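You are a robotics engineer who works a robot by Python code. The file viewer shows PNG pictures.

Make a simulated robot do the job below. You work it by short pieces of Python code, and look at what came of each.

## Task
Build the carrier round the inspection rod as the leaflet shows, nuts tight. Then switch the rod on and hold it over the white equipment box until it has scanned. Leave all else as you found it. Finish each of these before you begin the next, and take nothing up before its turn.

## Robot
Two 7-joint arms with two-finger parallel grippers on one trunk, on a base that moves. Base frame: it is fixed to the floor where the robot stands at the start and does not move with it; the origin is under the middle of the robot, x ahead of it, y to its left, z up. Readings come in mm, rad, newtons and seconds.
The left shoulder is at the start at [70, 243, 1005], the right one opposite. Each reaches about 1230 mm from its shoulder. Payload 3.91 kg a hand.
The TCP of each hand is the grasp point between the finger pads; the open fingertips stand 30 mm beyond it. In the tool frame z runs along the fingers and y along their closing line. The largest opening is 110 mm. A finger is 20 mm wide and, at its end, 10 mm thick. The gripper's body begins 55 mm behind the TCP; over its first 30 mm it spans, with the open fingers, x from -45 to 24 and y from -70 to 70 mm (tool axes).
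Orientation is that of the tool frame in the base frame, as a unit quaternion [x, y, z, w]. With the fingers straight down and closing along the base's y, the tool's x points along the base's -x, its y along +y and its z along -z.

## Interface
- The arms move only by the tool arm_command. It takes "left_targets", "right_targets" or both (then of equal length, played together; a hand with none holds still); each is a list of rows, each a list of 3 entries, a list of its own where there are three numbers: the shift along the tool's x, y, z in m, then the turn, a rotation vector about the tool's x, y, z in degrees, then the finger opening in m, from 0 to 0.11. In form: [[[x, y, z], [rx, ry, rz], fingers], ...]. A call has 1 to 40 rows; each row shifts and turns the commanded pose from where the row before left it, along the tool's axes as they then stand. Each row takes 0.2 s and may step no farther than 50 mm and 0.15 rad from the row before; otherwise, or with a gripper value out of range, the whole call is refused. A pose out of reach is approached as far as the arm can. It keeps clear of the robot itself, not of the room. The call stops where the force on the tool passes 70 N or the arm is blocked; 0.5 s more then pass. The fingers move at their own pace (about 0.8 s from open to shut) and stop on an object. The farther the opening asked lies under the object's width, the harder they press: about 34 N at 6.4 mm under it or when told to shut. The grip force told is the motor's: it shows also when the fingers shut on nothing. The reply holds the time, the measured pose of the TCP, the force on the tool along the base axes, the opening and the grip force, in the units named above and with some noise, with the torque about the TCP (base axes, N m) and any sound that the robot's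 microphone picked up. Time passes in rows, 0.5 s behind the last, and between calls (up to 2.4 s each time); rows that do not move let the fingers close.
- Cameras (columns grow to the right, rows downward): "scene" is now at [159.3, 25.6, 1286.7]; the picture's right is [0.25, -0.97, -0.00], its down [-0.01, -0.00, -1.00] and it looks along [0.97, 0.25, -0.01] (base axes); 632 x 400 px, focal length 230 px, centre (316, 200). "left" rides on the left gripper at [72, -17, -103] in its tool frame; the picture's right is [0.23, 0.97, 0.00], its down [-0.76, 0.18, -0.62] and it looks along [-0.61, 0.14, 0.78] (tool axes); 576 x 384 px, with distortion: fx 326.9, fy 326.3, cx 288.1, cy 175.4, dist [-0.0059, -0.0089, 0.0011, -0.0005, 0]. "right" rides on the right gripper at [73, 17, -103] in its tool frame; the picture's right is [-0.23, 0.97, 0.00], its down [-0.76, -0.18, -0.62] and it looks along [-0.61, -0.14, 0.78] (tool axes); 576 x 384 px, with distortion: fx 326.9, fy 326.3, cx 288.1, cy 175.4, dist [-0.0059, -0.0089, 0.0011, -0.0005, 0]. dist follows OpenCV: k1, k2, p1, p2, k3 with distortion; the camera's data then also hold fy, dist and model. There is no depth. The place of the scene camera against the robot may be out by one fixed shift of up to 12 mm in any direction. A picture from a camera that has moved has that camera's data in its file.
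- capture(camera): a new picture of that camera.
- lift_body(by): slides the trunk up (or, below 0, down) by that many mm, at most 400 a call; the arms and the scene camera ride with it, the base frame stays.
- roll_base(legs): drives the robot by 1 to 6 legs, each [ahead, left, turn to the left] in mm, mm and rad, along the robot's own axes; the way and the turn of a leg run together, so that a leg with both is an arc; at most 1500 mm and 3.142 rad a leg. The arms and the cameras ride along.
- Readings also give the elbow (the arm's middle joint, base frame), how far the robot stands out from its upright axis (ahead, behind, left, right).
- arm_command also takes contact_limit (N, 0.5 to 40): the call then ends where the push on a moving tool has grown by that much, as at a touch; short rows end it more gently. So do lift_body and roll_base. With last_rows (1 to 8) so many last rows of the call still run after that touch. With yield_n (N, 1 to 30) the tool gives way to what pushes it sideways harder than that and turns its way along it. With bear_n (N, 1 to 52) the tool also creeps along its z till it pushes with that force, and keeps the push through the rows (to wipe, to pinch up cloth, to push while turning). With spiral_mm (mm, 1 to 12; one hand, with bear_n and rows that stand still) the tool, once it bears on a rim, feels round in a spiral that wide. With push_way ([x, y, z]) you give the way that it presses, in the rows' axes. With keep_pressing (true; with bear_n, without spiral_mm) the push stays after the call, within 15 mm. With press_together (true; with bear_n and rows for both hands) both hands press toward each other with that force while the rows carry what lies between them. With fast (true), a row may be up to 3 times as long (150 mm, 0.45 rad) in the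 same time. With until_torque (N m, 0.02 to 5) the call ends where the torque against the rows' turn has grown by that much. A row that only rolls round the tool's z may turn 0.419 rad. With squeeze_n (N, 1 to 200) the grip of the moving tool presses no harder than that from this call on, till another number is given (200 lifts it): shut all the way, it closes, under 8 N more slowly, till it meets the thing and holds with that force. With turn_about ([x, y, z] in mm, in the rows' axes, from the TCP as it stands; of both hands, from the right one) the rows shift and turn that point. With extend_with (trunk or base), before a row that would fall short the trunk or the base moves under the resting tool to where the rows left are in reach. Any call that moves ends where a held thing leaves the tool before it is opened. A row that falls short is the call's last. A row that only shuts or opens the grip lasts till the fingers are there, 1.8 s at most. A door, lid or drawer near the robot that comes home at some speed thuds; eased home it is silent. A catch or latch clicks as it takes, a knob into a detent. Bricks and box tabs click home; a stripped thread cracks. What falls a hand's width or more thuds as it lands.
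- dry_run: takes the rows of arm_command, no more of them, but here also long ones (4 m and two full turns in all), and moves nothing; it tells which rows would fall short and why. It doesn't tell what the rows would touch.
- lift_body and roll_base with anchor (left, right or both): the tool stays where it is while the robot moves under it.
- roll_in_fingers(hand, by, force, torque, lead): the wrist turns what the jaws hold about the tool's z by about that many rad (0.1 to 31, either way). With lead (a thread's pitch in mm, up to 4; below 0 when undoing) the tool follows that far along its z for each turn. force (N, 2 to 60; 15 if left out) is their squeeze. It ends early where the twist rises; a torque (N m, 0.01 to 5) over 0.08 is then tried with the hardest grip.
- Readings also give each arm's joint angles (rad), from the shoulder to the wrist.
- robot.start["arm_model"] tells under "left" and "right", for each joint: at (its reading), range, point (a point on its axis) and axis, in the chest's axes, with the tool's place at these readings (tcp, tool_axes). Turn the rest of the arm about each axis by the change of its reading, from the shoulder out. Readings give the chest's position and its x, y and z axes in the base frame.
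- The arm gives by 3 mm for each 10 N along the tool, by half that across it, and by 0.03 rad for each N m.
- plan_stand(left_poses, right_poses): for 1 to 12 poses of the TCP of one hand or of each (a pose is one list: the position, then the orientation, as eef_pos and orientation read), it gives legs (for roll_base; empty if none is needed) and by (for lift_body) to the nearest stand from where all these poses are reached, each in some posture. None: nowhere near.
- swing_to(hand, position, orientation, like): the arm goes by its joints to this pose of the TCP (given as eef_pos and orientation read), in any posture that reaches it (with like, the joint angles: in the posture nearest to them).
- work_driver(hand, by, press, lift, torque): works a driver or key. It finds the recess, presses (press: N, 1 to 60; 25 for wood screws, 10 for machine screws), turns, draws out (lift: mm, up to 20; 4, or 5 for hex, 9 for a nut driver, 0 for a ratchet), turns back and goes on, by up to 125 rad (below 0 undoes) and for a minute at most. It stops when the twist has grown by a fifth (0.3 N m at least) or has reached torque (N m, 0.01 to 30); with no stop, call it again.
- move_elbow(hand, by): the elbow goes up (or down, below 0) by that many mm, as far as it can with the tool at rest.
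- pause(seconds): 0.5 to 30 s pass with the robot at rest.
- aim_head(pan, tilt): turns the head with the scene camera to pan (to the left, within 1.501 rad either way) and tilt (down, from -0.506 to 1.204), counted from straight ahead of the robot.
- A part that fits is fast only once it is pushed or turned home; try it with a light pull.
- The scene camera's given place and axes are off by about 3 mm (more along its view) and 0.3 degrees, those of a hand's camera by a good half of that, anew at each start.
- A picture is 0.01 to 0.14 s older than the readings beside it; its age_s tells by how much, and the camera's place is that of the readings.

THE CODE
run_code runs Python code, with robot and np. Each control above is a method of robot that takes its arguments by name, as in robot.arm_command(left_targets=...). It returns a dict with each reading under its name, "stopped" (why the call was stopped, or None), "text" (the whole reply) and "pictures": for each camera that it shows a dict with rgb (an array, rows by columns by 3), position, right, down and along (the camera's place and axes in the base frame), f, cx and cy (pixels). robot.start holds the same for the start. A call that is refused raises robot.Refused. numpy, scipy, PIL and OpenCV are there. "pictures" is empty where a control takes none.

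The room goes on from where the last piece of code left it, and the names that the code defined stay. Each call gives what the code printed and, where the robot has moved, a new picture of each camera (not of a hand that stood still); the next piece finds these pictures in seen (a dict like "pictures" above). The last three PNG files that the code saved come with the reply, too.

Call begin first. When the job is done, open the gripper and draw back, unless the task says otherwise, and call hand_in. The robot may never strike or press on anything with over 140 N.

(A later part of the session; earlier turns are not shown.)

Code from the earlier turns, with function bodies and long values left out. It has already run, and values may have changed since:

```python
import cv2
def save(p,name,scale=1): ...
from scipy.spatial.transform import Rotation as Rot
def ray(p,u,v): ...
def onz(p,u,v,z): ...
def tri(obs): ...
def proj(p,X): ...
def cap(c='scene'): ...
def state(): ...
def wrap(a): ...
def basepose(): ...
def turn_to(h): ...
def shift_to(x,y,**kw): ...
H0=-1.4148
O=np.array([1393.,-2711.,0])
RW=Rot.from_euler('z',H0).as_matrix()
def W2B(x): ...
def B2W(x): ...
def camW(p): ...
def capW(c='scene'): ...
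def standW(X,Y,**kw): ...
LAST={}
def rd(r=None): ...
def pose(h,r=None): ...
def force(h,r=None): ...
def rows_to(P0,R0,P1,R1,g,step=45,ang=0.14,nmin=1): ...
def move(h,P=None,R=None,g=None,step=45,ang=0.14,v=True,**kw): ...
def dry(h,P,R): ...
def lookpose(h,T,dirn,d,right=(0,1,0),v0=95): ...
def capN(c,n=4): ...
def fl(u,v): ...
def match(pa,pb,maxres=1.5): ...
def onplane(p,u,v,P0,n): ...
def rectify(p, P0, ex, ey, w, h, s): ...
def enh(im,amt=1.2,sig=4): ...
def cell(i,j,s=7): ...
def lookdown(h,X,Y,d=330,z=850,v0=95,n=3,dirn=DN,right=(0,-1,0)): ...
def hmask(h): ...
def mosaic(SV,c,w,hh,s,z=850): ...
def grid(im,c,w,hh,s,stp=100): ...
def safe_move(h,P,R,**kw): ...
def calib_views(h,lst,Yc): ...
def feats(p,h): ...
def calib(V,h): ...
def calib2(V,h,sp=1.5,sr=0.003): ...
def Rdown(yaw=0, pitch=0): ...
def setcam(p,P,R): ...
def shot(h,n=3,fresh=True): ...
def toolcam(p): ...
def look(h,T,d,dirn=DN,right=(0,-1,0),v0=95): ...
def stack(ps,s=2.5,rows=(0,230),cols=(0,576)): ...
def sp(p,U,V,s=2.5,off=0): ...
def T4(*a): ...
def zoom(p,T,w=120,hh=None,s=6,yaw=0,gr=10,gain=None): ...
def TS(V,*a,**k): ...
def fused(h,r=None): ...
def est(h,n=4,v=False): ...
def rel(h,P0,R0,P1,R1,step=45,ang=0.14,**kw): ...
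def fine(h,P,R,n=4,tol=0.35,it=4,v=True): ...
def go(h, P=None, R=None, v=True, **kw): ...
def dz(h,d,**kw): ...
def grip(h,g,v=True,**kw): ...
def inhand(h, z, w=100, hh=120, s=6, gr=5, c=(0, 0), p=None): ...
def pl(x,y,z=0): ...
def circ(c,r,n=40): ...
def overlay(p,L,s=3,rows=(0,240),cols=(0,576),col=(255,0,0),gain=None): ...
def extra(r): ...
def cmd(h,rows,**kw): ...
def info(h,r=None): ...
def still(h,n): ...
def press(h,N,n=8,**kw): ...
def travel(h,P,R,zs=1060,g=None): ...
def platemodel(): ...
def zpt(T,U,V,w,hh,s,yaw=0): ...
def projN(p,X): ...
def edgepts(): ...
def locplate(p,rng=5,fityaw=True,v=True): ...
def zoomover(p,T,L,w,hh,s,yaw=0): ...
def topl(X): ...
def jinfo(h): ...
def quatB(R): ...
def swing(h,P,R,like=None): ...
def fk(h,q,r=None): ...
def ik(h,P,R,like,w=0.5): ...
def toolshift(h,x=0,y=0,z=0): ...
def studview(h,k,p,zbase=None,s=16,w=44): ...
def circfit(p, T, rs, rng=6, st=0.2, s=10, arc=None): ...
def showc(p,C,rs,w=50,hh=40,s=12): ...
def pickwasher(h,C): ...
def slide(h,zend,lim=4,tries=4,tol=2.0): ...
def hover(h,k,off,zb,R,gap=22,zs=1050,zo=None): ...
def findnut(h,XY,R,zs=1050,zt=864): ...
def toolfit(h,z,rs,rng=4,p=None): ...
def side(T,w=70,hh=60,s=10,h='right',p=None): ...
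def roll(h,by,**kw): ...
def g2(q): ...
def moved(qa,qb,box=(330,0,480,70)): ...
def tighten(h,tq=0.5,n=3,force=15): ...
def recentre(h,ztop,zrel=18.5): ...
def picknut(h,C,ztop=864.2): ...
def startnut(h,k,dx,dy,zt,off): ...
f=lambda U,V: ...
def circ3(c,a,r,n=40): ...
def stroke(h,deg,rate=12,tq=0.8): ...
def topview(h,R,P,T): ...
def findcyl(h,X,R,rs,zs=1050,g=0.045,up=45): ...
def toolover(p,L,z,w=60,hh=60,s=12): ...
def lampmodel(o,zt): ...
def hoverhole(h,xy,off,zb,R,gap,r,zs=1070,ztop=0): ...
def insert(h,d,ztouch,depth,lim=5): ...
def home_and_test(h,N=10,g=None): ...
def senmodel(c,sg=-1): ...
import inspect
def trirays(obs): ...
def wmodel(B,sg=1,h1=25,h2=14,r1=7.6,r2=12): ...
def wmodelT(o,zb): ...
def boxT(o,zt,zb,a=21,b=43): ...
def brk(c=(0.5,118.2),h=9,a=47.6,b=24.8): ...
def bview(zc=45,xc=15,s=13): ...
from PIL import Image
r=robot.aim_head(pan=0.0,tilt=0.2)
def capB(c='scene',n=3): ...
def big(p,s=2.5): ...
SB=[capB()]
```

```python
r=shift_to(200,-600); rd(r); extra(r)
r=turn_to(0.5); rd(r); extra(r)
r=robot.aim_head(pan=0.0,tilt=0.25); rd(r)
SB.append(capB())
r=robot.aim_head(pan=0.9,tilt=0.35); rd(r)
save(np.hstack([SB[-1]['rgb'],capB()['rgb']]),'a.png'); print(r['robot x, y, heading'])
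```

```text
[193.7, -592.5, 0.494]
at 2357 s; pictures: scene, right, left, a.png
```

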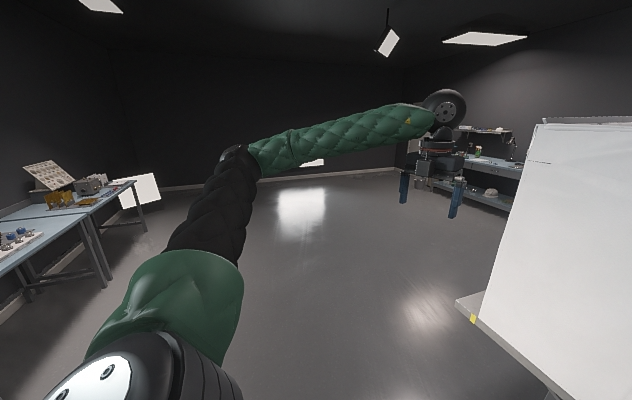

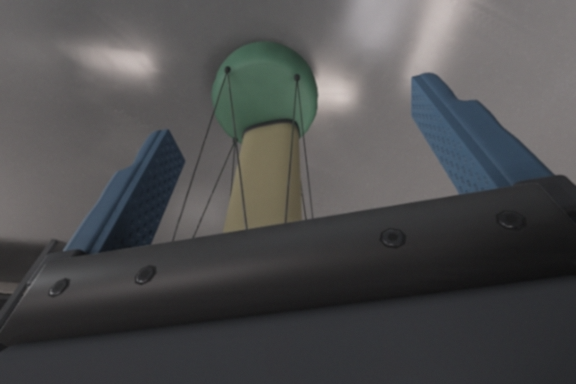

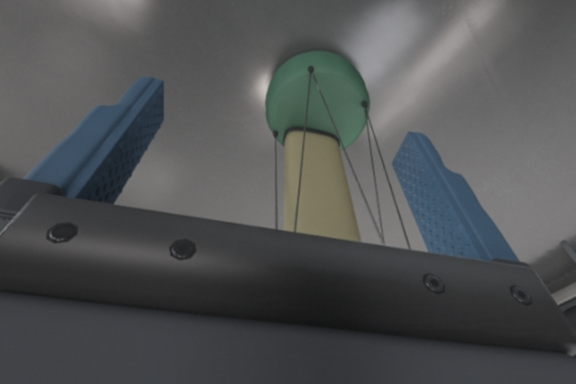

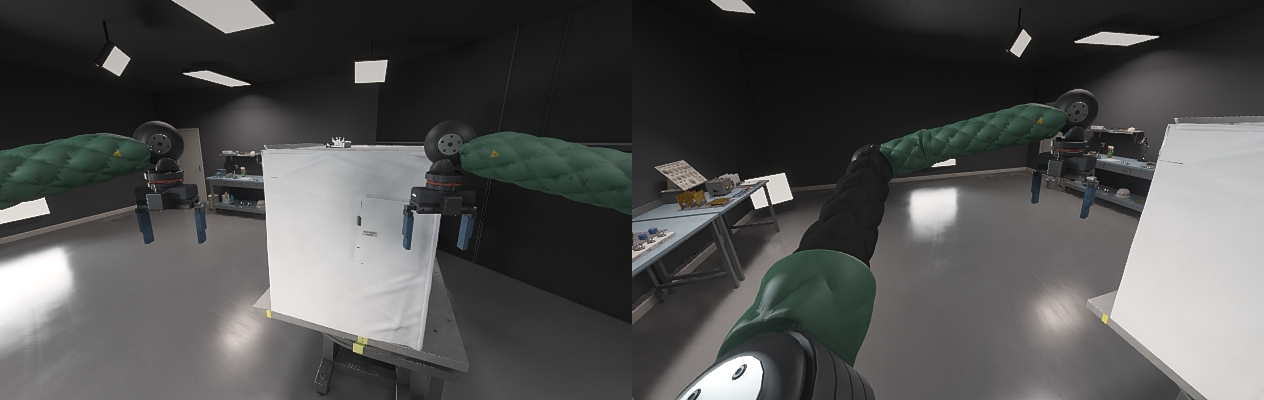

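```python
r=shift_to(250,1600); rd(r); extra(r)
r=turn_to(-0.7); rd(r); extra(r)
r=robot.aim_head(pan=0.0,tilt=0.25); rd(r)
SB.append(capB()); print(r['robot x, y, heading'])
save(big(SB[-1]),'a.png')
```

```text
[254.1, 1596.7, -0.712]
at 2375 s; pictures: scene, right, left, a.png
```

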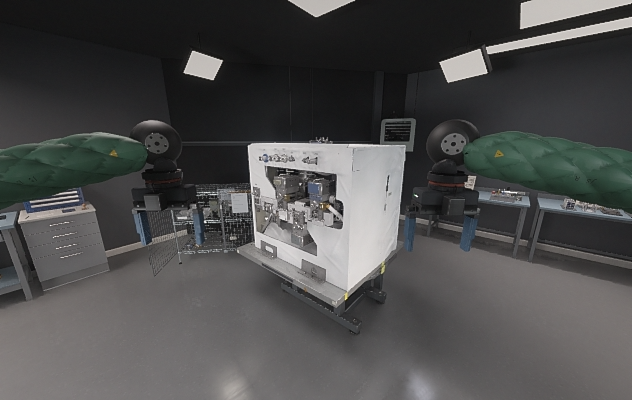

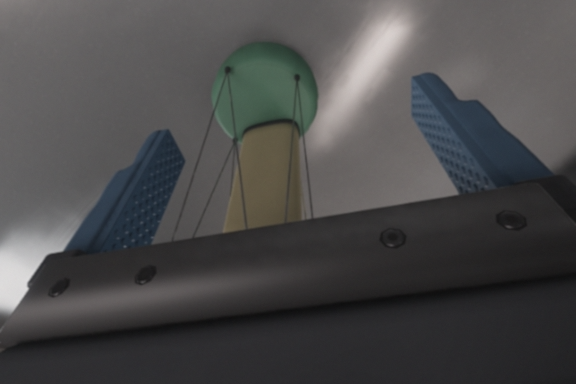

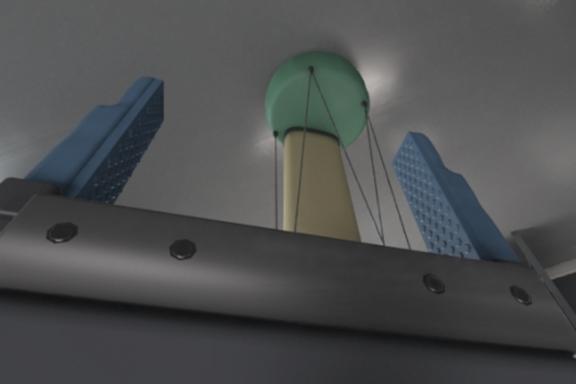

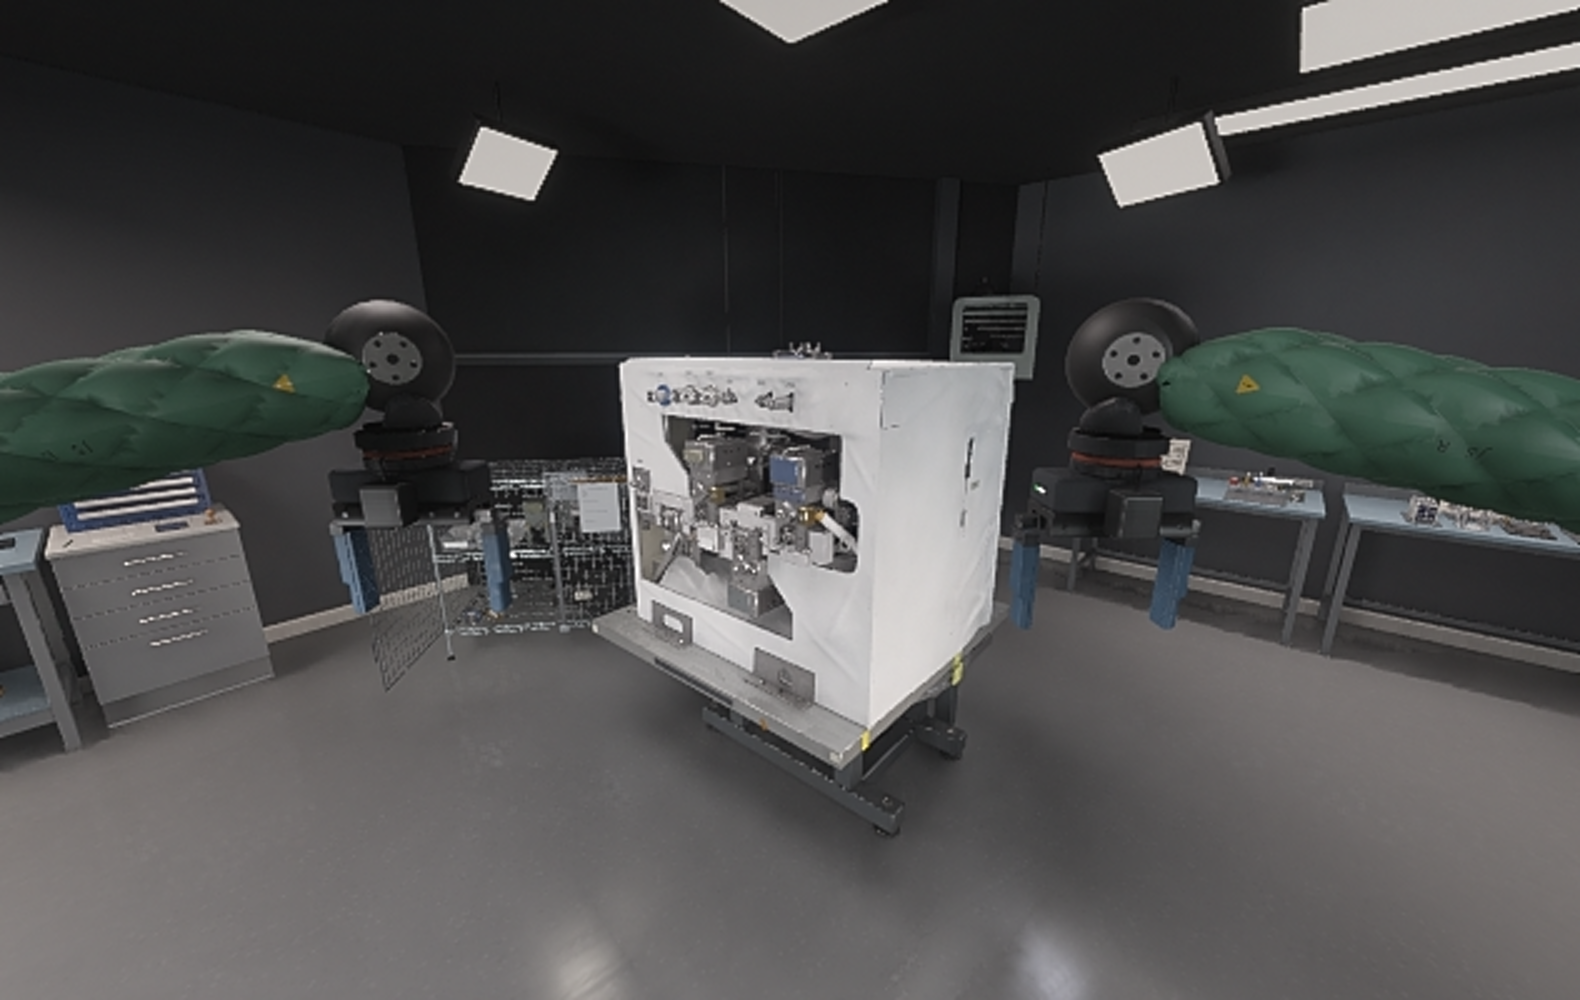

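```python
ims=[]
r=robot.aim_head(pan=0.9,tilt=0.2); ims.append(capB()['rgb'])
r=turn_to(-2.6); rd(r); extra(r)
for pan in (0.0,-0.45,-1.4):
    r=robot.aim_head(pan=pan,tilt=0.45); q=capB(); ims.append(q['rgb'])
    if pan==0: q0=q
save(np.vstack([np.hstack(ims[:2]),np.hstack(ims[2:])]),'a.png')
save(big(q0),'b.png'); print(r['robot x, y, heading'])
```

```text
[253.0, 1594.7, -2.592]
at 2387 s; pictures: scene, right, left, a.png, b.png
```

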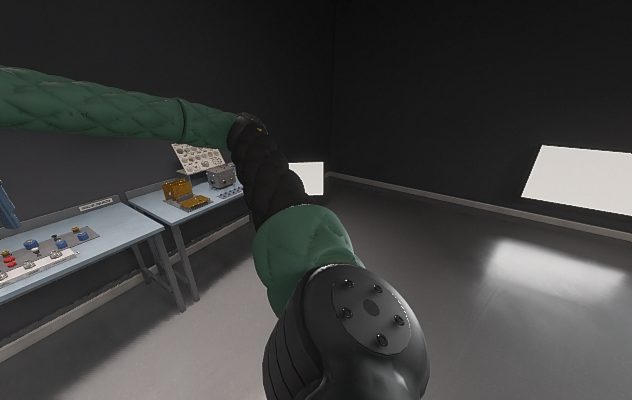

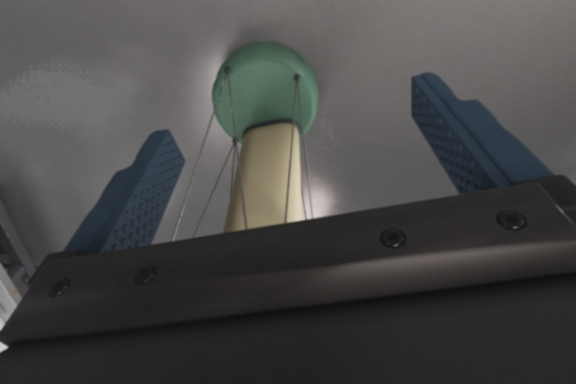

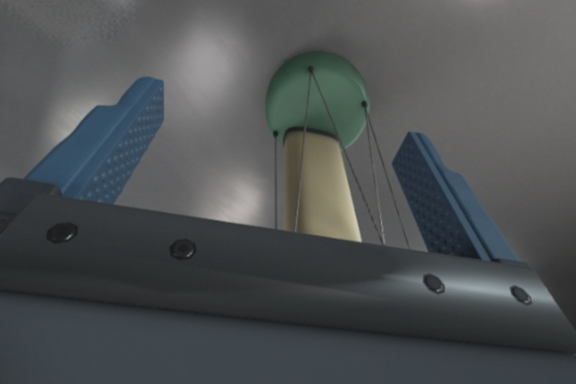

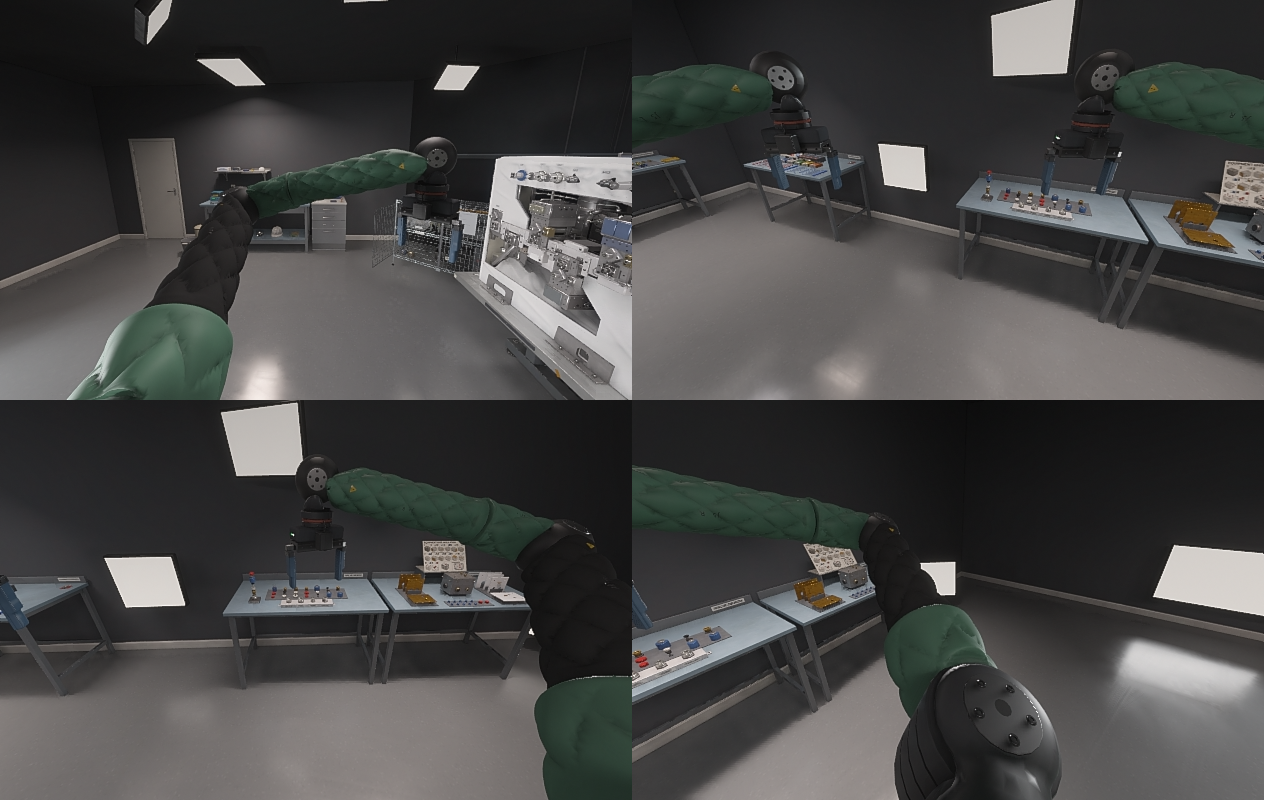

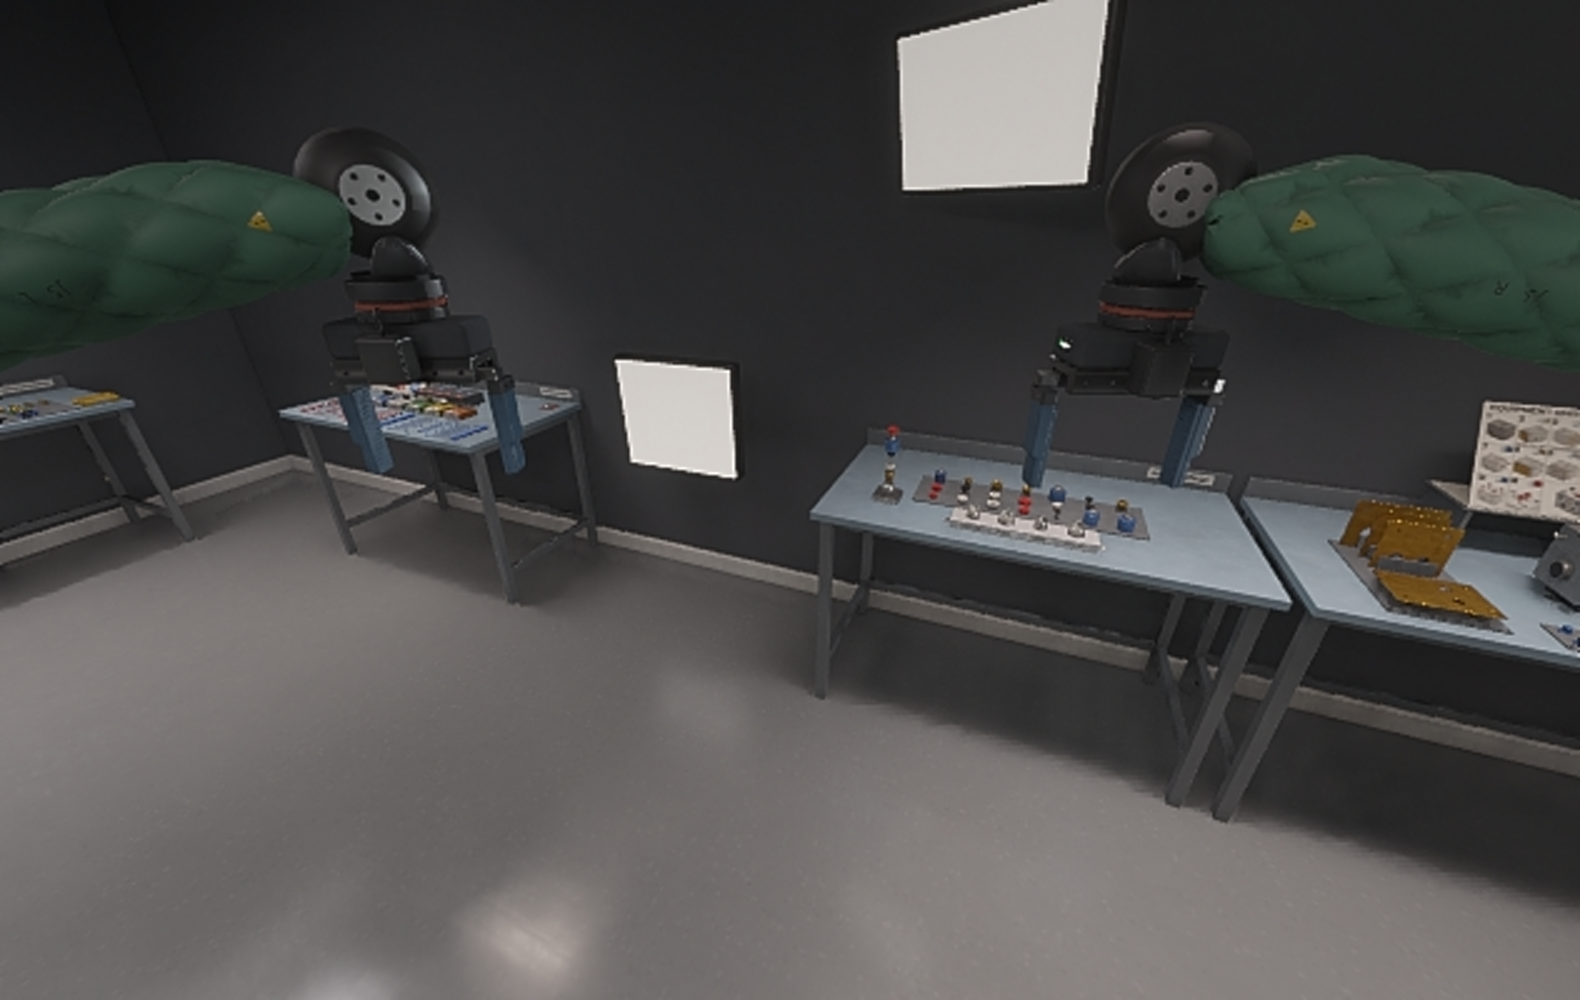

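```python
r=turn_to(-2.985); rd(r); extra(r)
r=shift_to(-500,2150); rd(r); extra(r)
r=robot.aim_head(pan=0.0,tilt=0.5); q=capB(n=5); print(r['robot x, y, heading'])
save(big(q),'a.png')
```

```text
[-505.9, 2158.9, -2.971]
at 2398 s; pictures: scene, right, left, a.png
```

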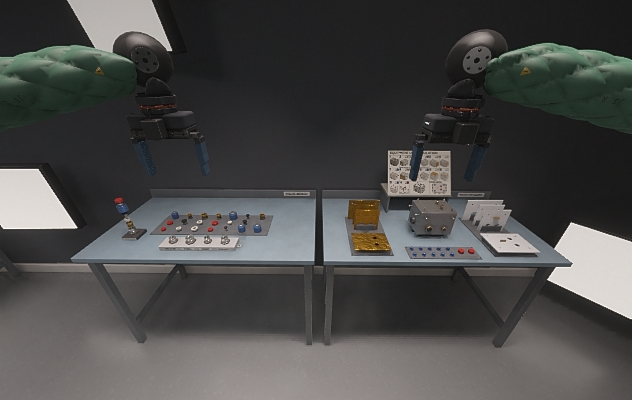

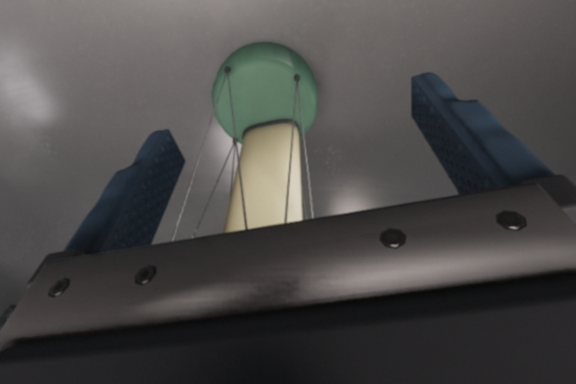

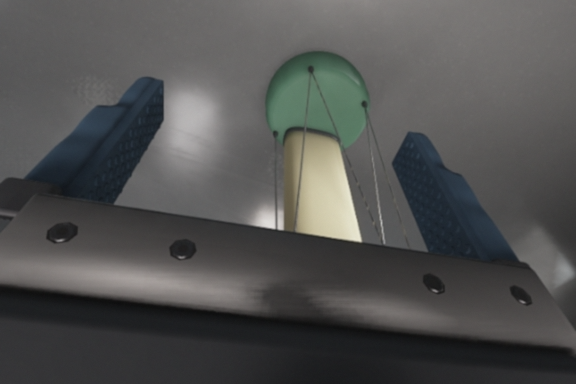

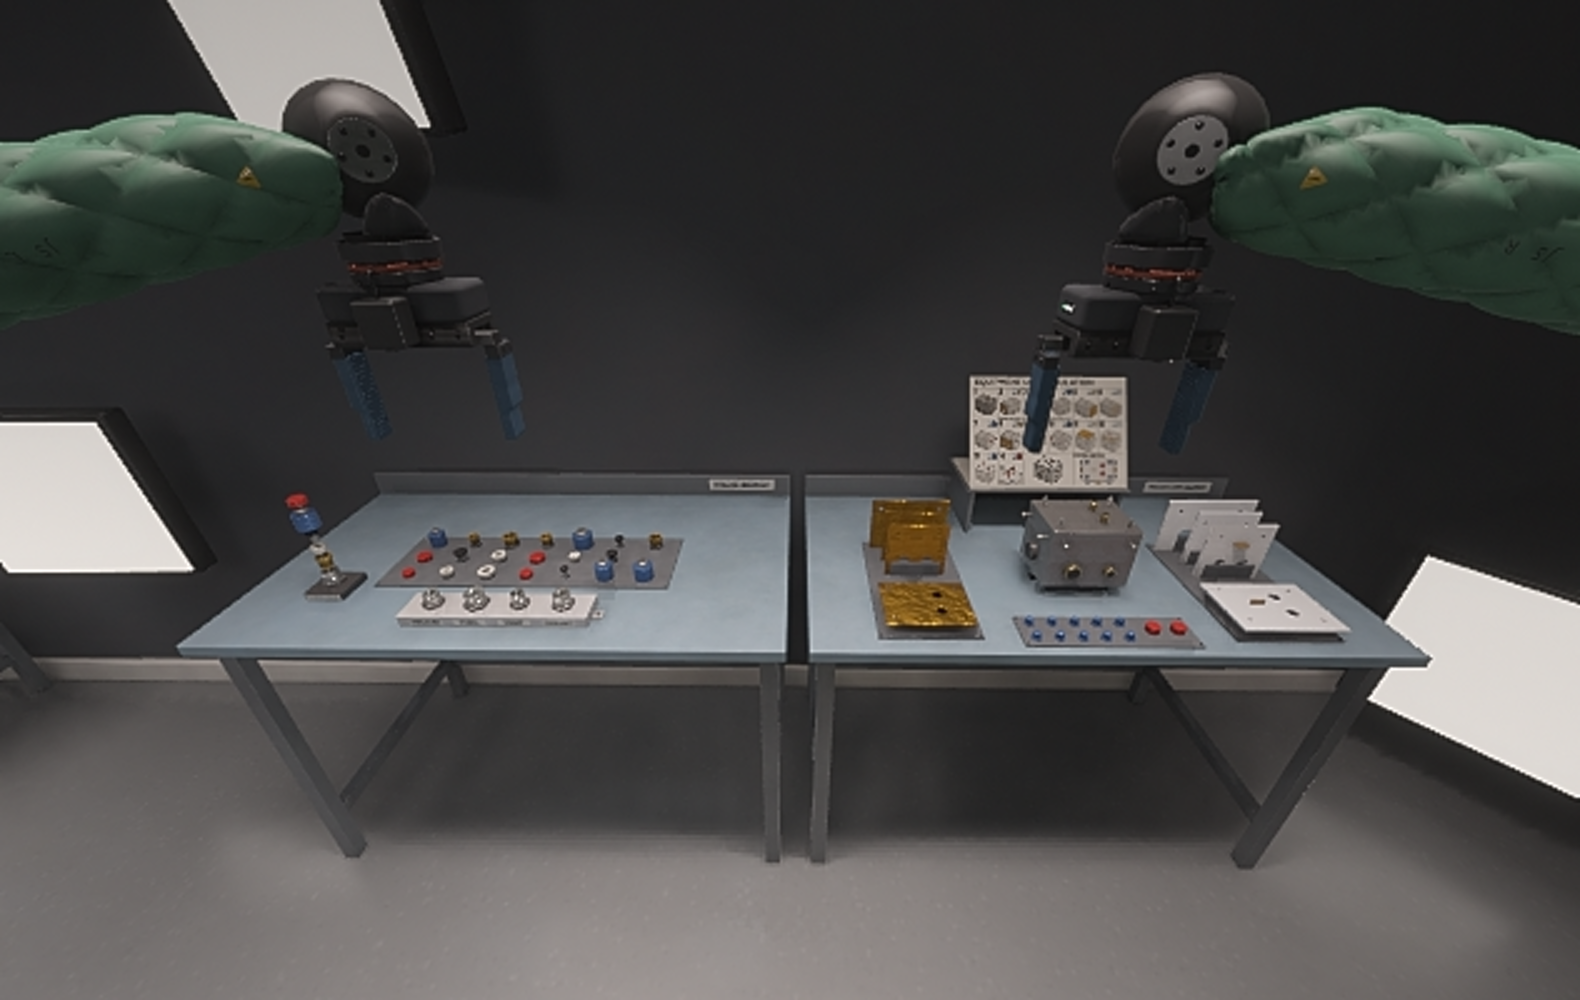

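```python
def T2(*a):
    X,res=tri([sp(SB[i],u,v) for i,u,v in a]);print(X.round(0),res);return X
FRt=T2((0,837,408),(2,1013,364))
FLt=T2((0,616,399),(2,882,364))
FLb=T2((0,636,708),(2,870,728))
fix=T2((0,812,385),(2,803,350))
zb=FLb[2]
for i,u,v in [(0,836,868),(0,1045,688),(0,918,938),(0,1125,697),(0,614,694),(2,840,757),(2,594,622),(2,640,612)]:
    print((i,u,v),onz(*sp(SB[i],u,v),zb).round())
for i,u,v in [(0,720,928),(2,887,835),(2,955,757),(2,712,735)]:
    print('wheel',(i,u,v),onz(*sp(SB[i],u,v),0).round())
r=turn_to(-0.8); rd(r); extra(r)
r=shift_to(100,900); rd(r); extra(r)
r=turn_to(0.156); rd(r); extra(r)
r=shift_to(150,-300); rd(r); extra(r)
r=robot.aim_head(pan=0.0,tilt=0.3); rd(r); SB.append(capB(n=5)); print(r['robot x, y, heading'])
save(big(SB[-1]),'a.png')
```

```text
[1474. -509. 1690.] [1.9, 1.9]
[1333.  372. 1696.] [9.4, 9.4]
[1335.  354.  660.] [6.5, 6.5]
[1895.  128. 1732.] [4.7, 4.7]
(0, 836, 868) [1466. -543.  660.]
(0, 1045, 688) [2576. -374.  660.]
(0, 918, 938) [1492. -766.  660.]
(0, 1125, 697) [2749. -568.  660.]
(0, 614, 694) [1296.  477.  660.]
(2, 840, 757) [1313.  506.  660.]
(2, 594, 622) [2535.  694.  660.]
(2, 640, 612) [2497.  509.  660.]
wheel (0, 720, 928) [1444.    5.    0.]
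wheel (2, 887, 835) [1471.   78.    0.]
wheel (2, 955, 757) [1549. -475.    0.]
wheel (2, 712, 735) [2374.  255.    0.]
[153.6, -283.6, 0.168]
at 2431 s; pictures: scene, right, left, a.png
```

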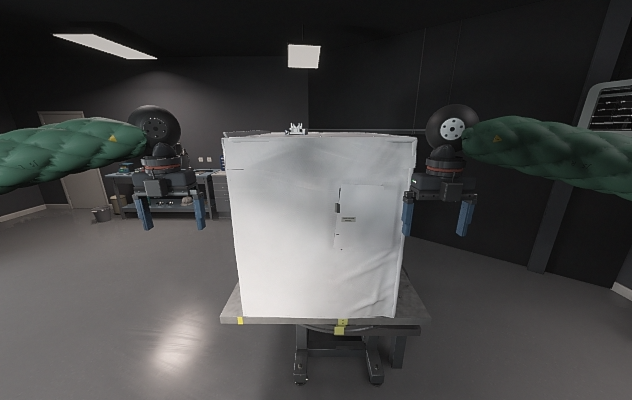

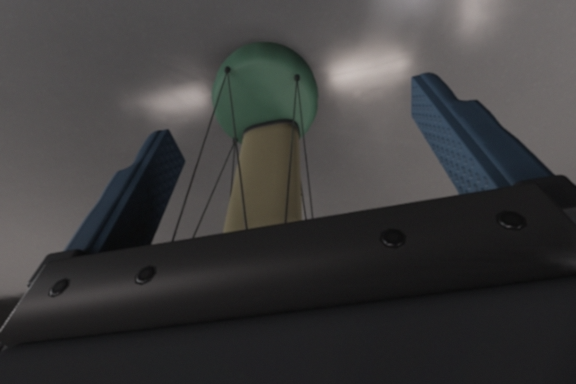

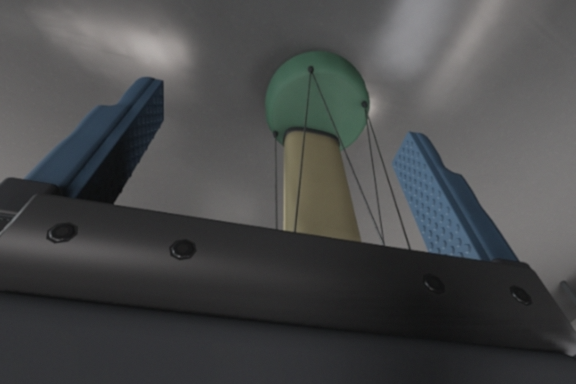

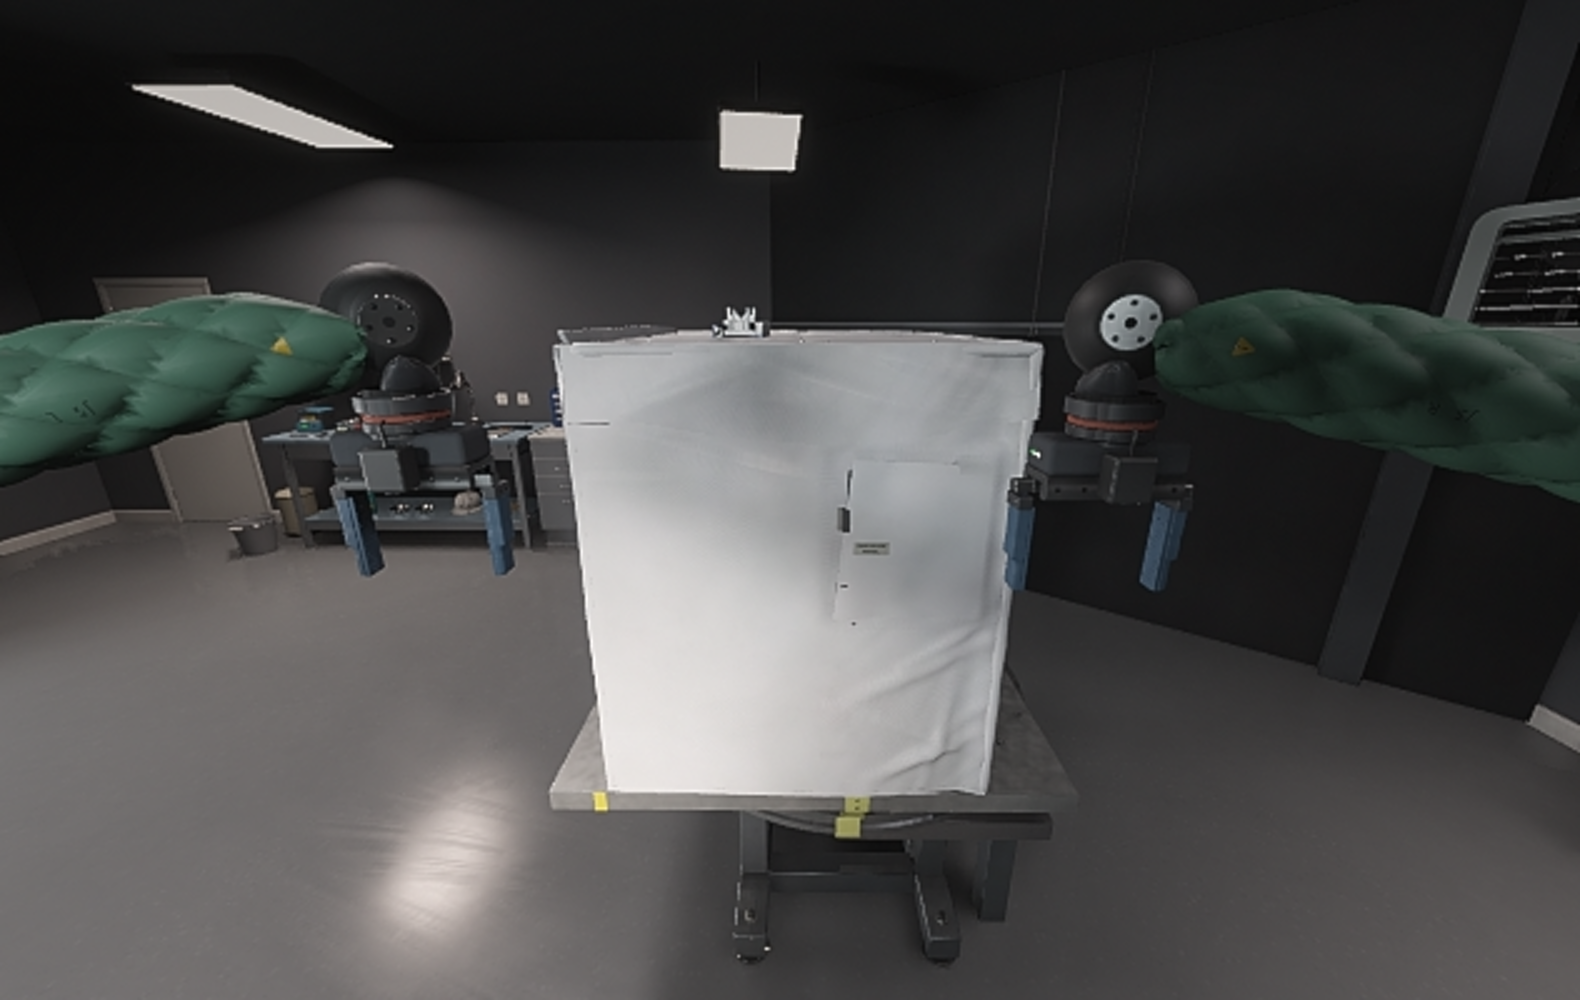

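```python
FR={'bench':(O.copy(),H0),'box':(np.array([1403.5,-68.5,0.]),0.158)}
def setframe(n):
    global O,H0,RW
    O,H0=FR[n][0].copy(),FR[n][1]; RW=Rot.from_euler('z',H0).as_matrix()
setframe('box')
r=standW(-1000,0); rd(r); extra(r); print(B2W(list(r['robot x, y, heading'][:2])+[0]), r['robot x, y, heading'])
info('right'); info('left')
P,R=lookpose('right',[450,0,1693],np.array([1,0.25,-0.75]),900,right=(0.25,-1,0),v0=100); print(P,R[:,2]); print(dry('right',P,R))
```

```text
[-997.048   -3.363    0.   ] [419.4, -228.7, 0.168]
right P [-374.3 -267.7 1541.1] z [-0.002  0.006 -1.   ] yaw -179.5 F [ 0.4  0.3 -0.3] T [-0.02  0.01 -0.02] gap 110.1 gf 0.0 
left P [-345.5  310.4 1542.5] z [-0.002  0.    -1.   ] yaw -179.4 F [ 1.  -0.4 -0.9] T [0.03 0.02 0.02] gap 110.0 gf 0.1 
[-172.454 -155.522 2131.369] [ 0.954  0.239 -0.183]
every row is in reach
at 2434 s; pictures: scene, right, left
```

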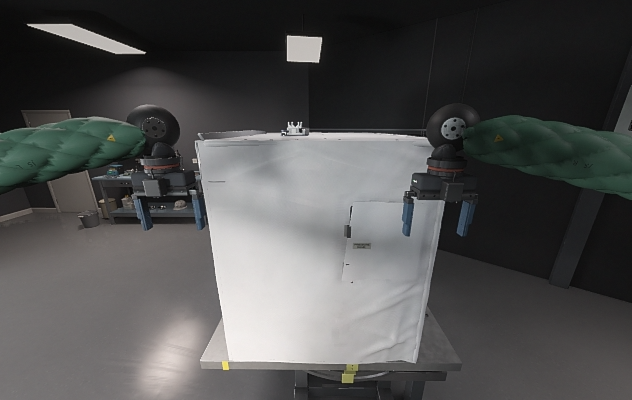

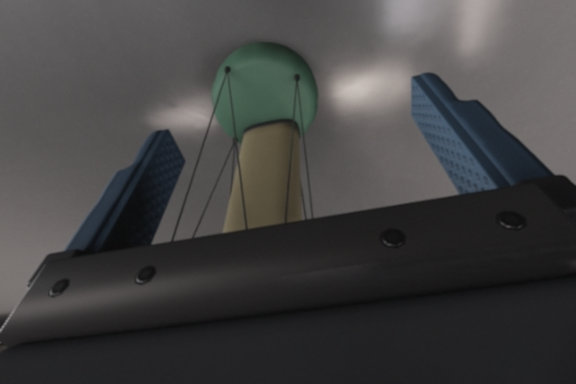

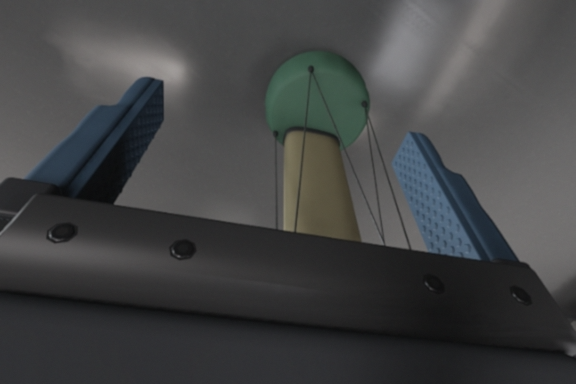

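```python
r=safe_move('right',P,R); jinfo('right'); info('right')
pTop=shot('right')
save(big(pTop),'a.png')
save(zoom(pTop,np.array([550,0,1693.]),1100,1300,0.9,0,gr=100),'b.png')
```

```text
right [ 2.29  0.54 -1.27  1.26 -1.9   1.2   0.36] elbow [-572. -490. 1816.]
right P [-171.9 -155.1 2133.8] z [ 0.953  0.239 -0.187] yaw -163.5 F [-0.3 -0.2  0.1] T [-0.01  0.02  0.01] gap 110.1 gf 0.0
at 2438 s; pictures: scene, right, a.png, b.png
```

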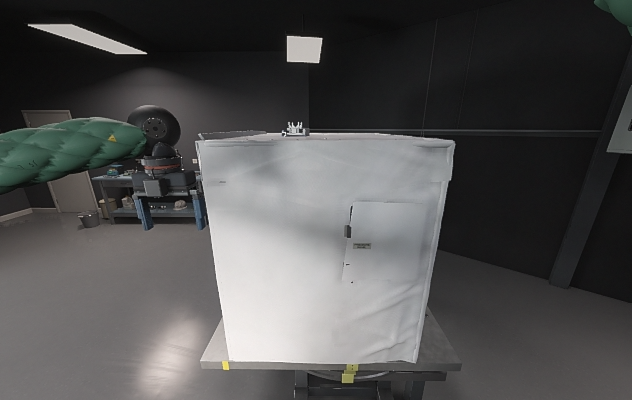

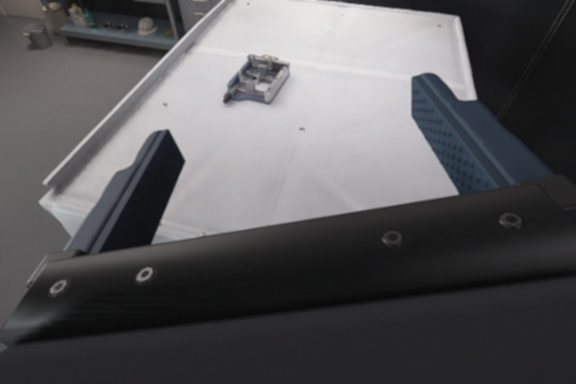

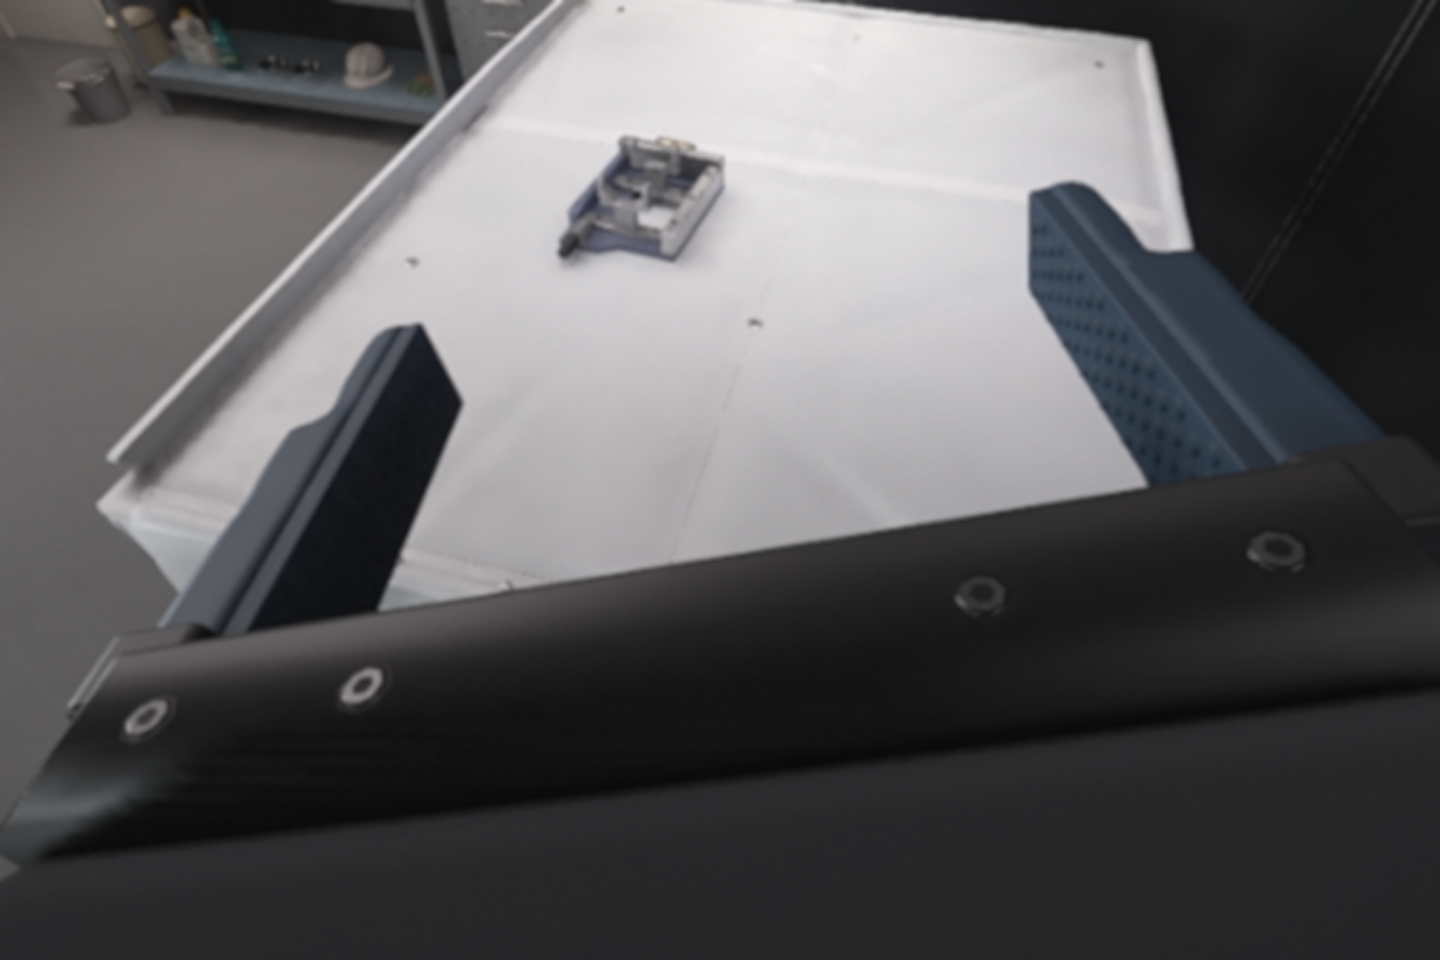

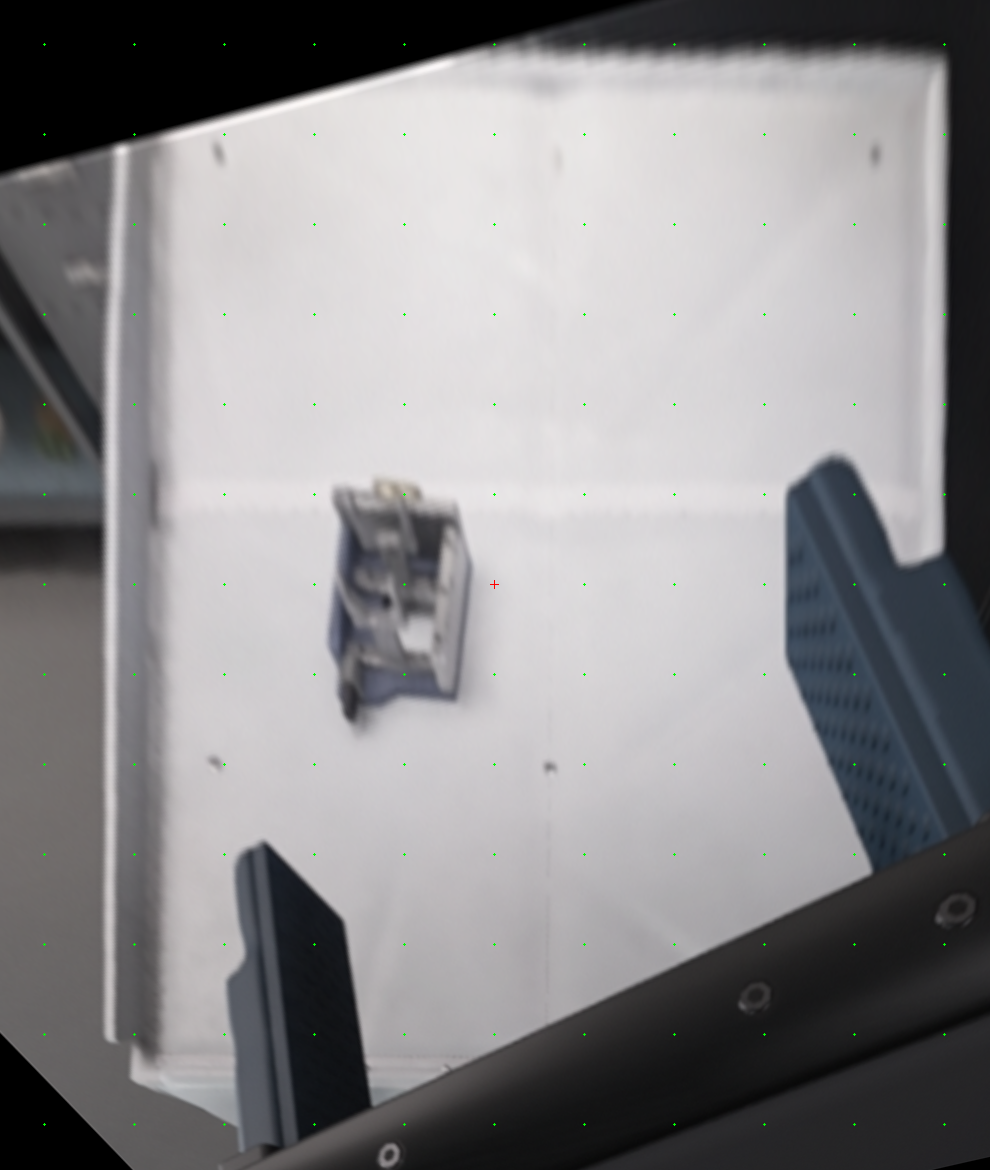

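```python
r=safe_move('right',np.array([-375,-270,1545.]),Rdown(180)); jinfo('right')
r=shift_to(300,-1300); rd(r); extra(r)
r=turn_to(-1.4148); rd(r); extra(r)
r=robot.lift_body(by=-395); rd(r); extra(r)
setframe('bench')
r=standW(-950,-250); rd(r); extra(r)
r=robot.aim_head(pan=0,tilt=0.45); rd(r); print(r['robot x, y, heading'],r['trunk travel left (down, up)'])
ps=capN('scene',4)
L=[[np.array([0,y,850.]) for y in np.linspace(-645,645,20)],[np.array([x,645,850.]) for x in np.linspace(0,700,10)],[np.array([x,-645,850.]) for x in np.linspace(0,700,10)],[pl(x,y,0) for x,y in [(-92,-150),(92,-150),(92,150),(-92,150),(-92,-150)]]]
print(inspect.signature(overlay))
save(overlay(ps,L),'a.png')
```

```text
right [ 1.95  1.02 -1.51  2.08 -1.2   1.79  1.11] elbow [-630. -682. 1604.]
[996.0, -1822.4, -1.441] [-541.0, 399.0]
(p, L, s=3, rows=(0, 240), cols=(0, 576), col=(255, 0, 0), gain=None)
at 2468 s; pictures: scene, right, left, a.png
```

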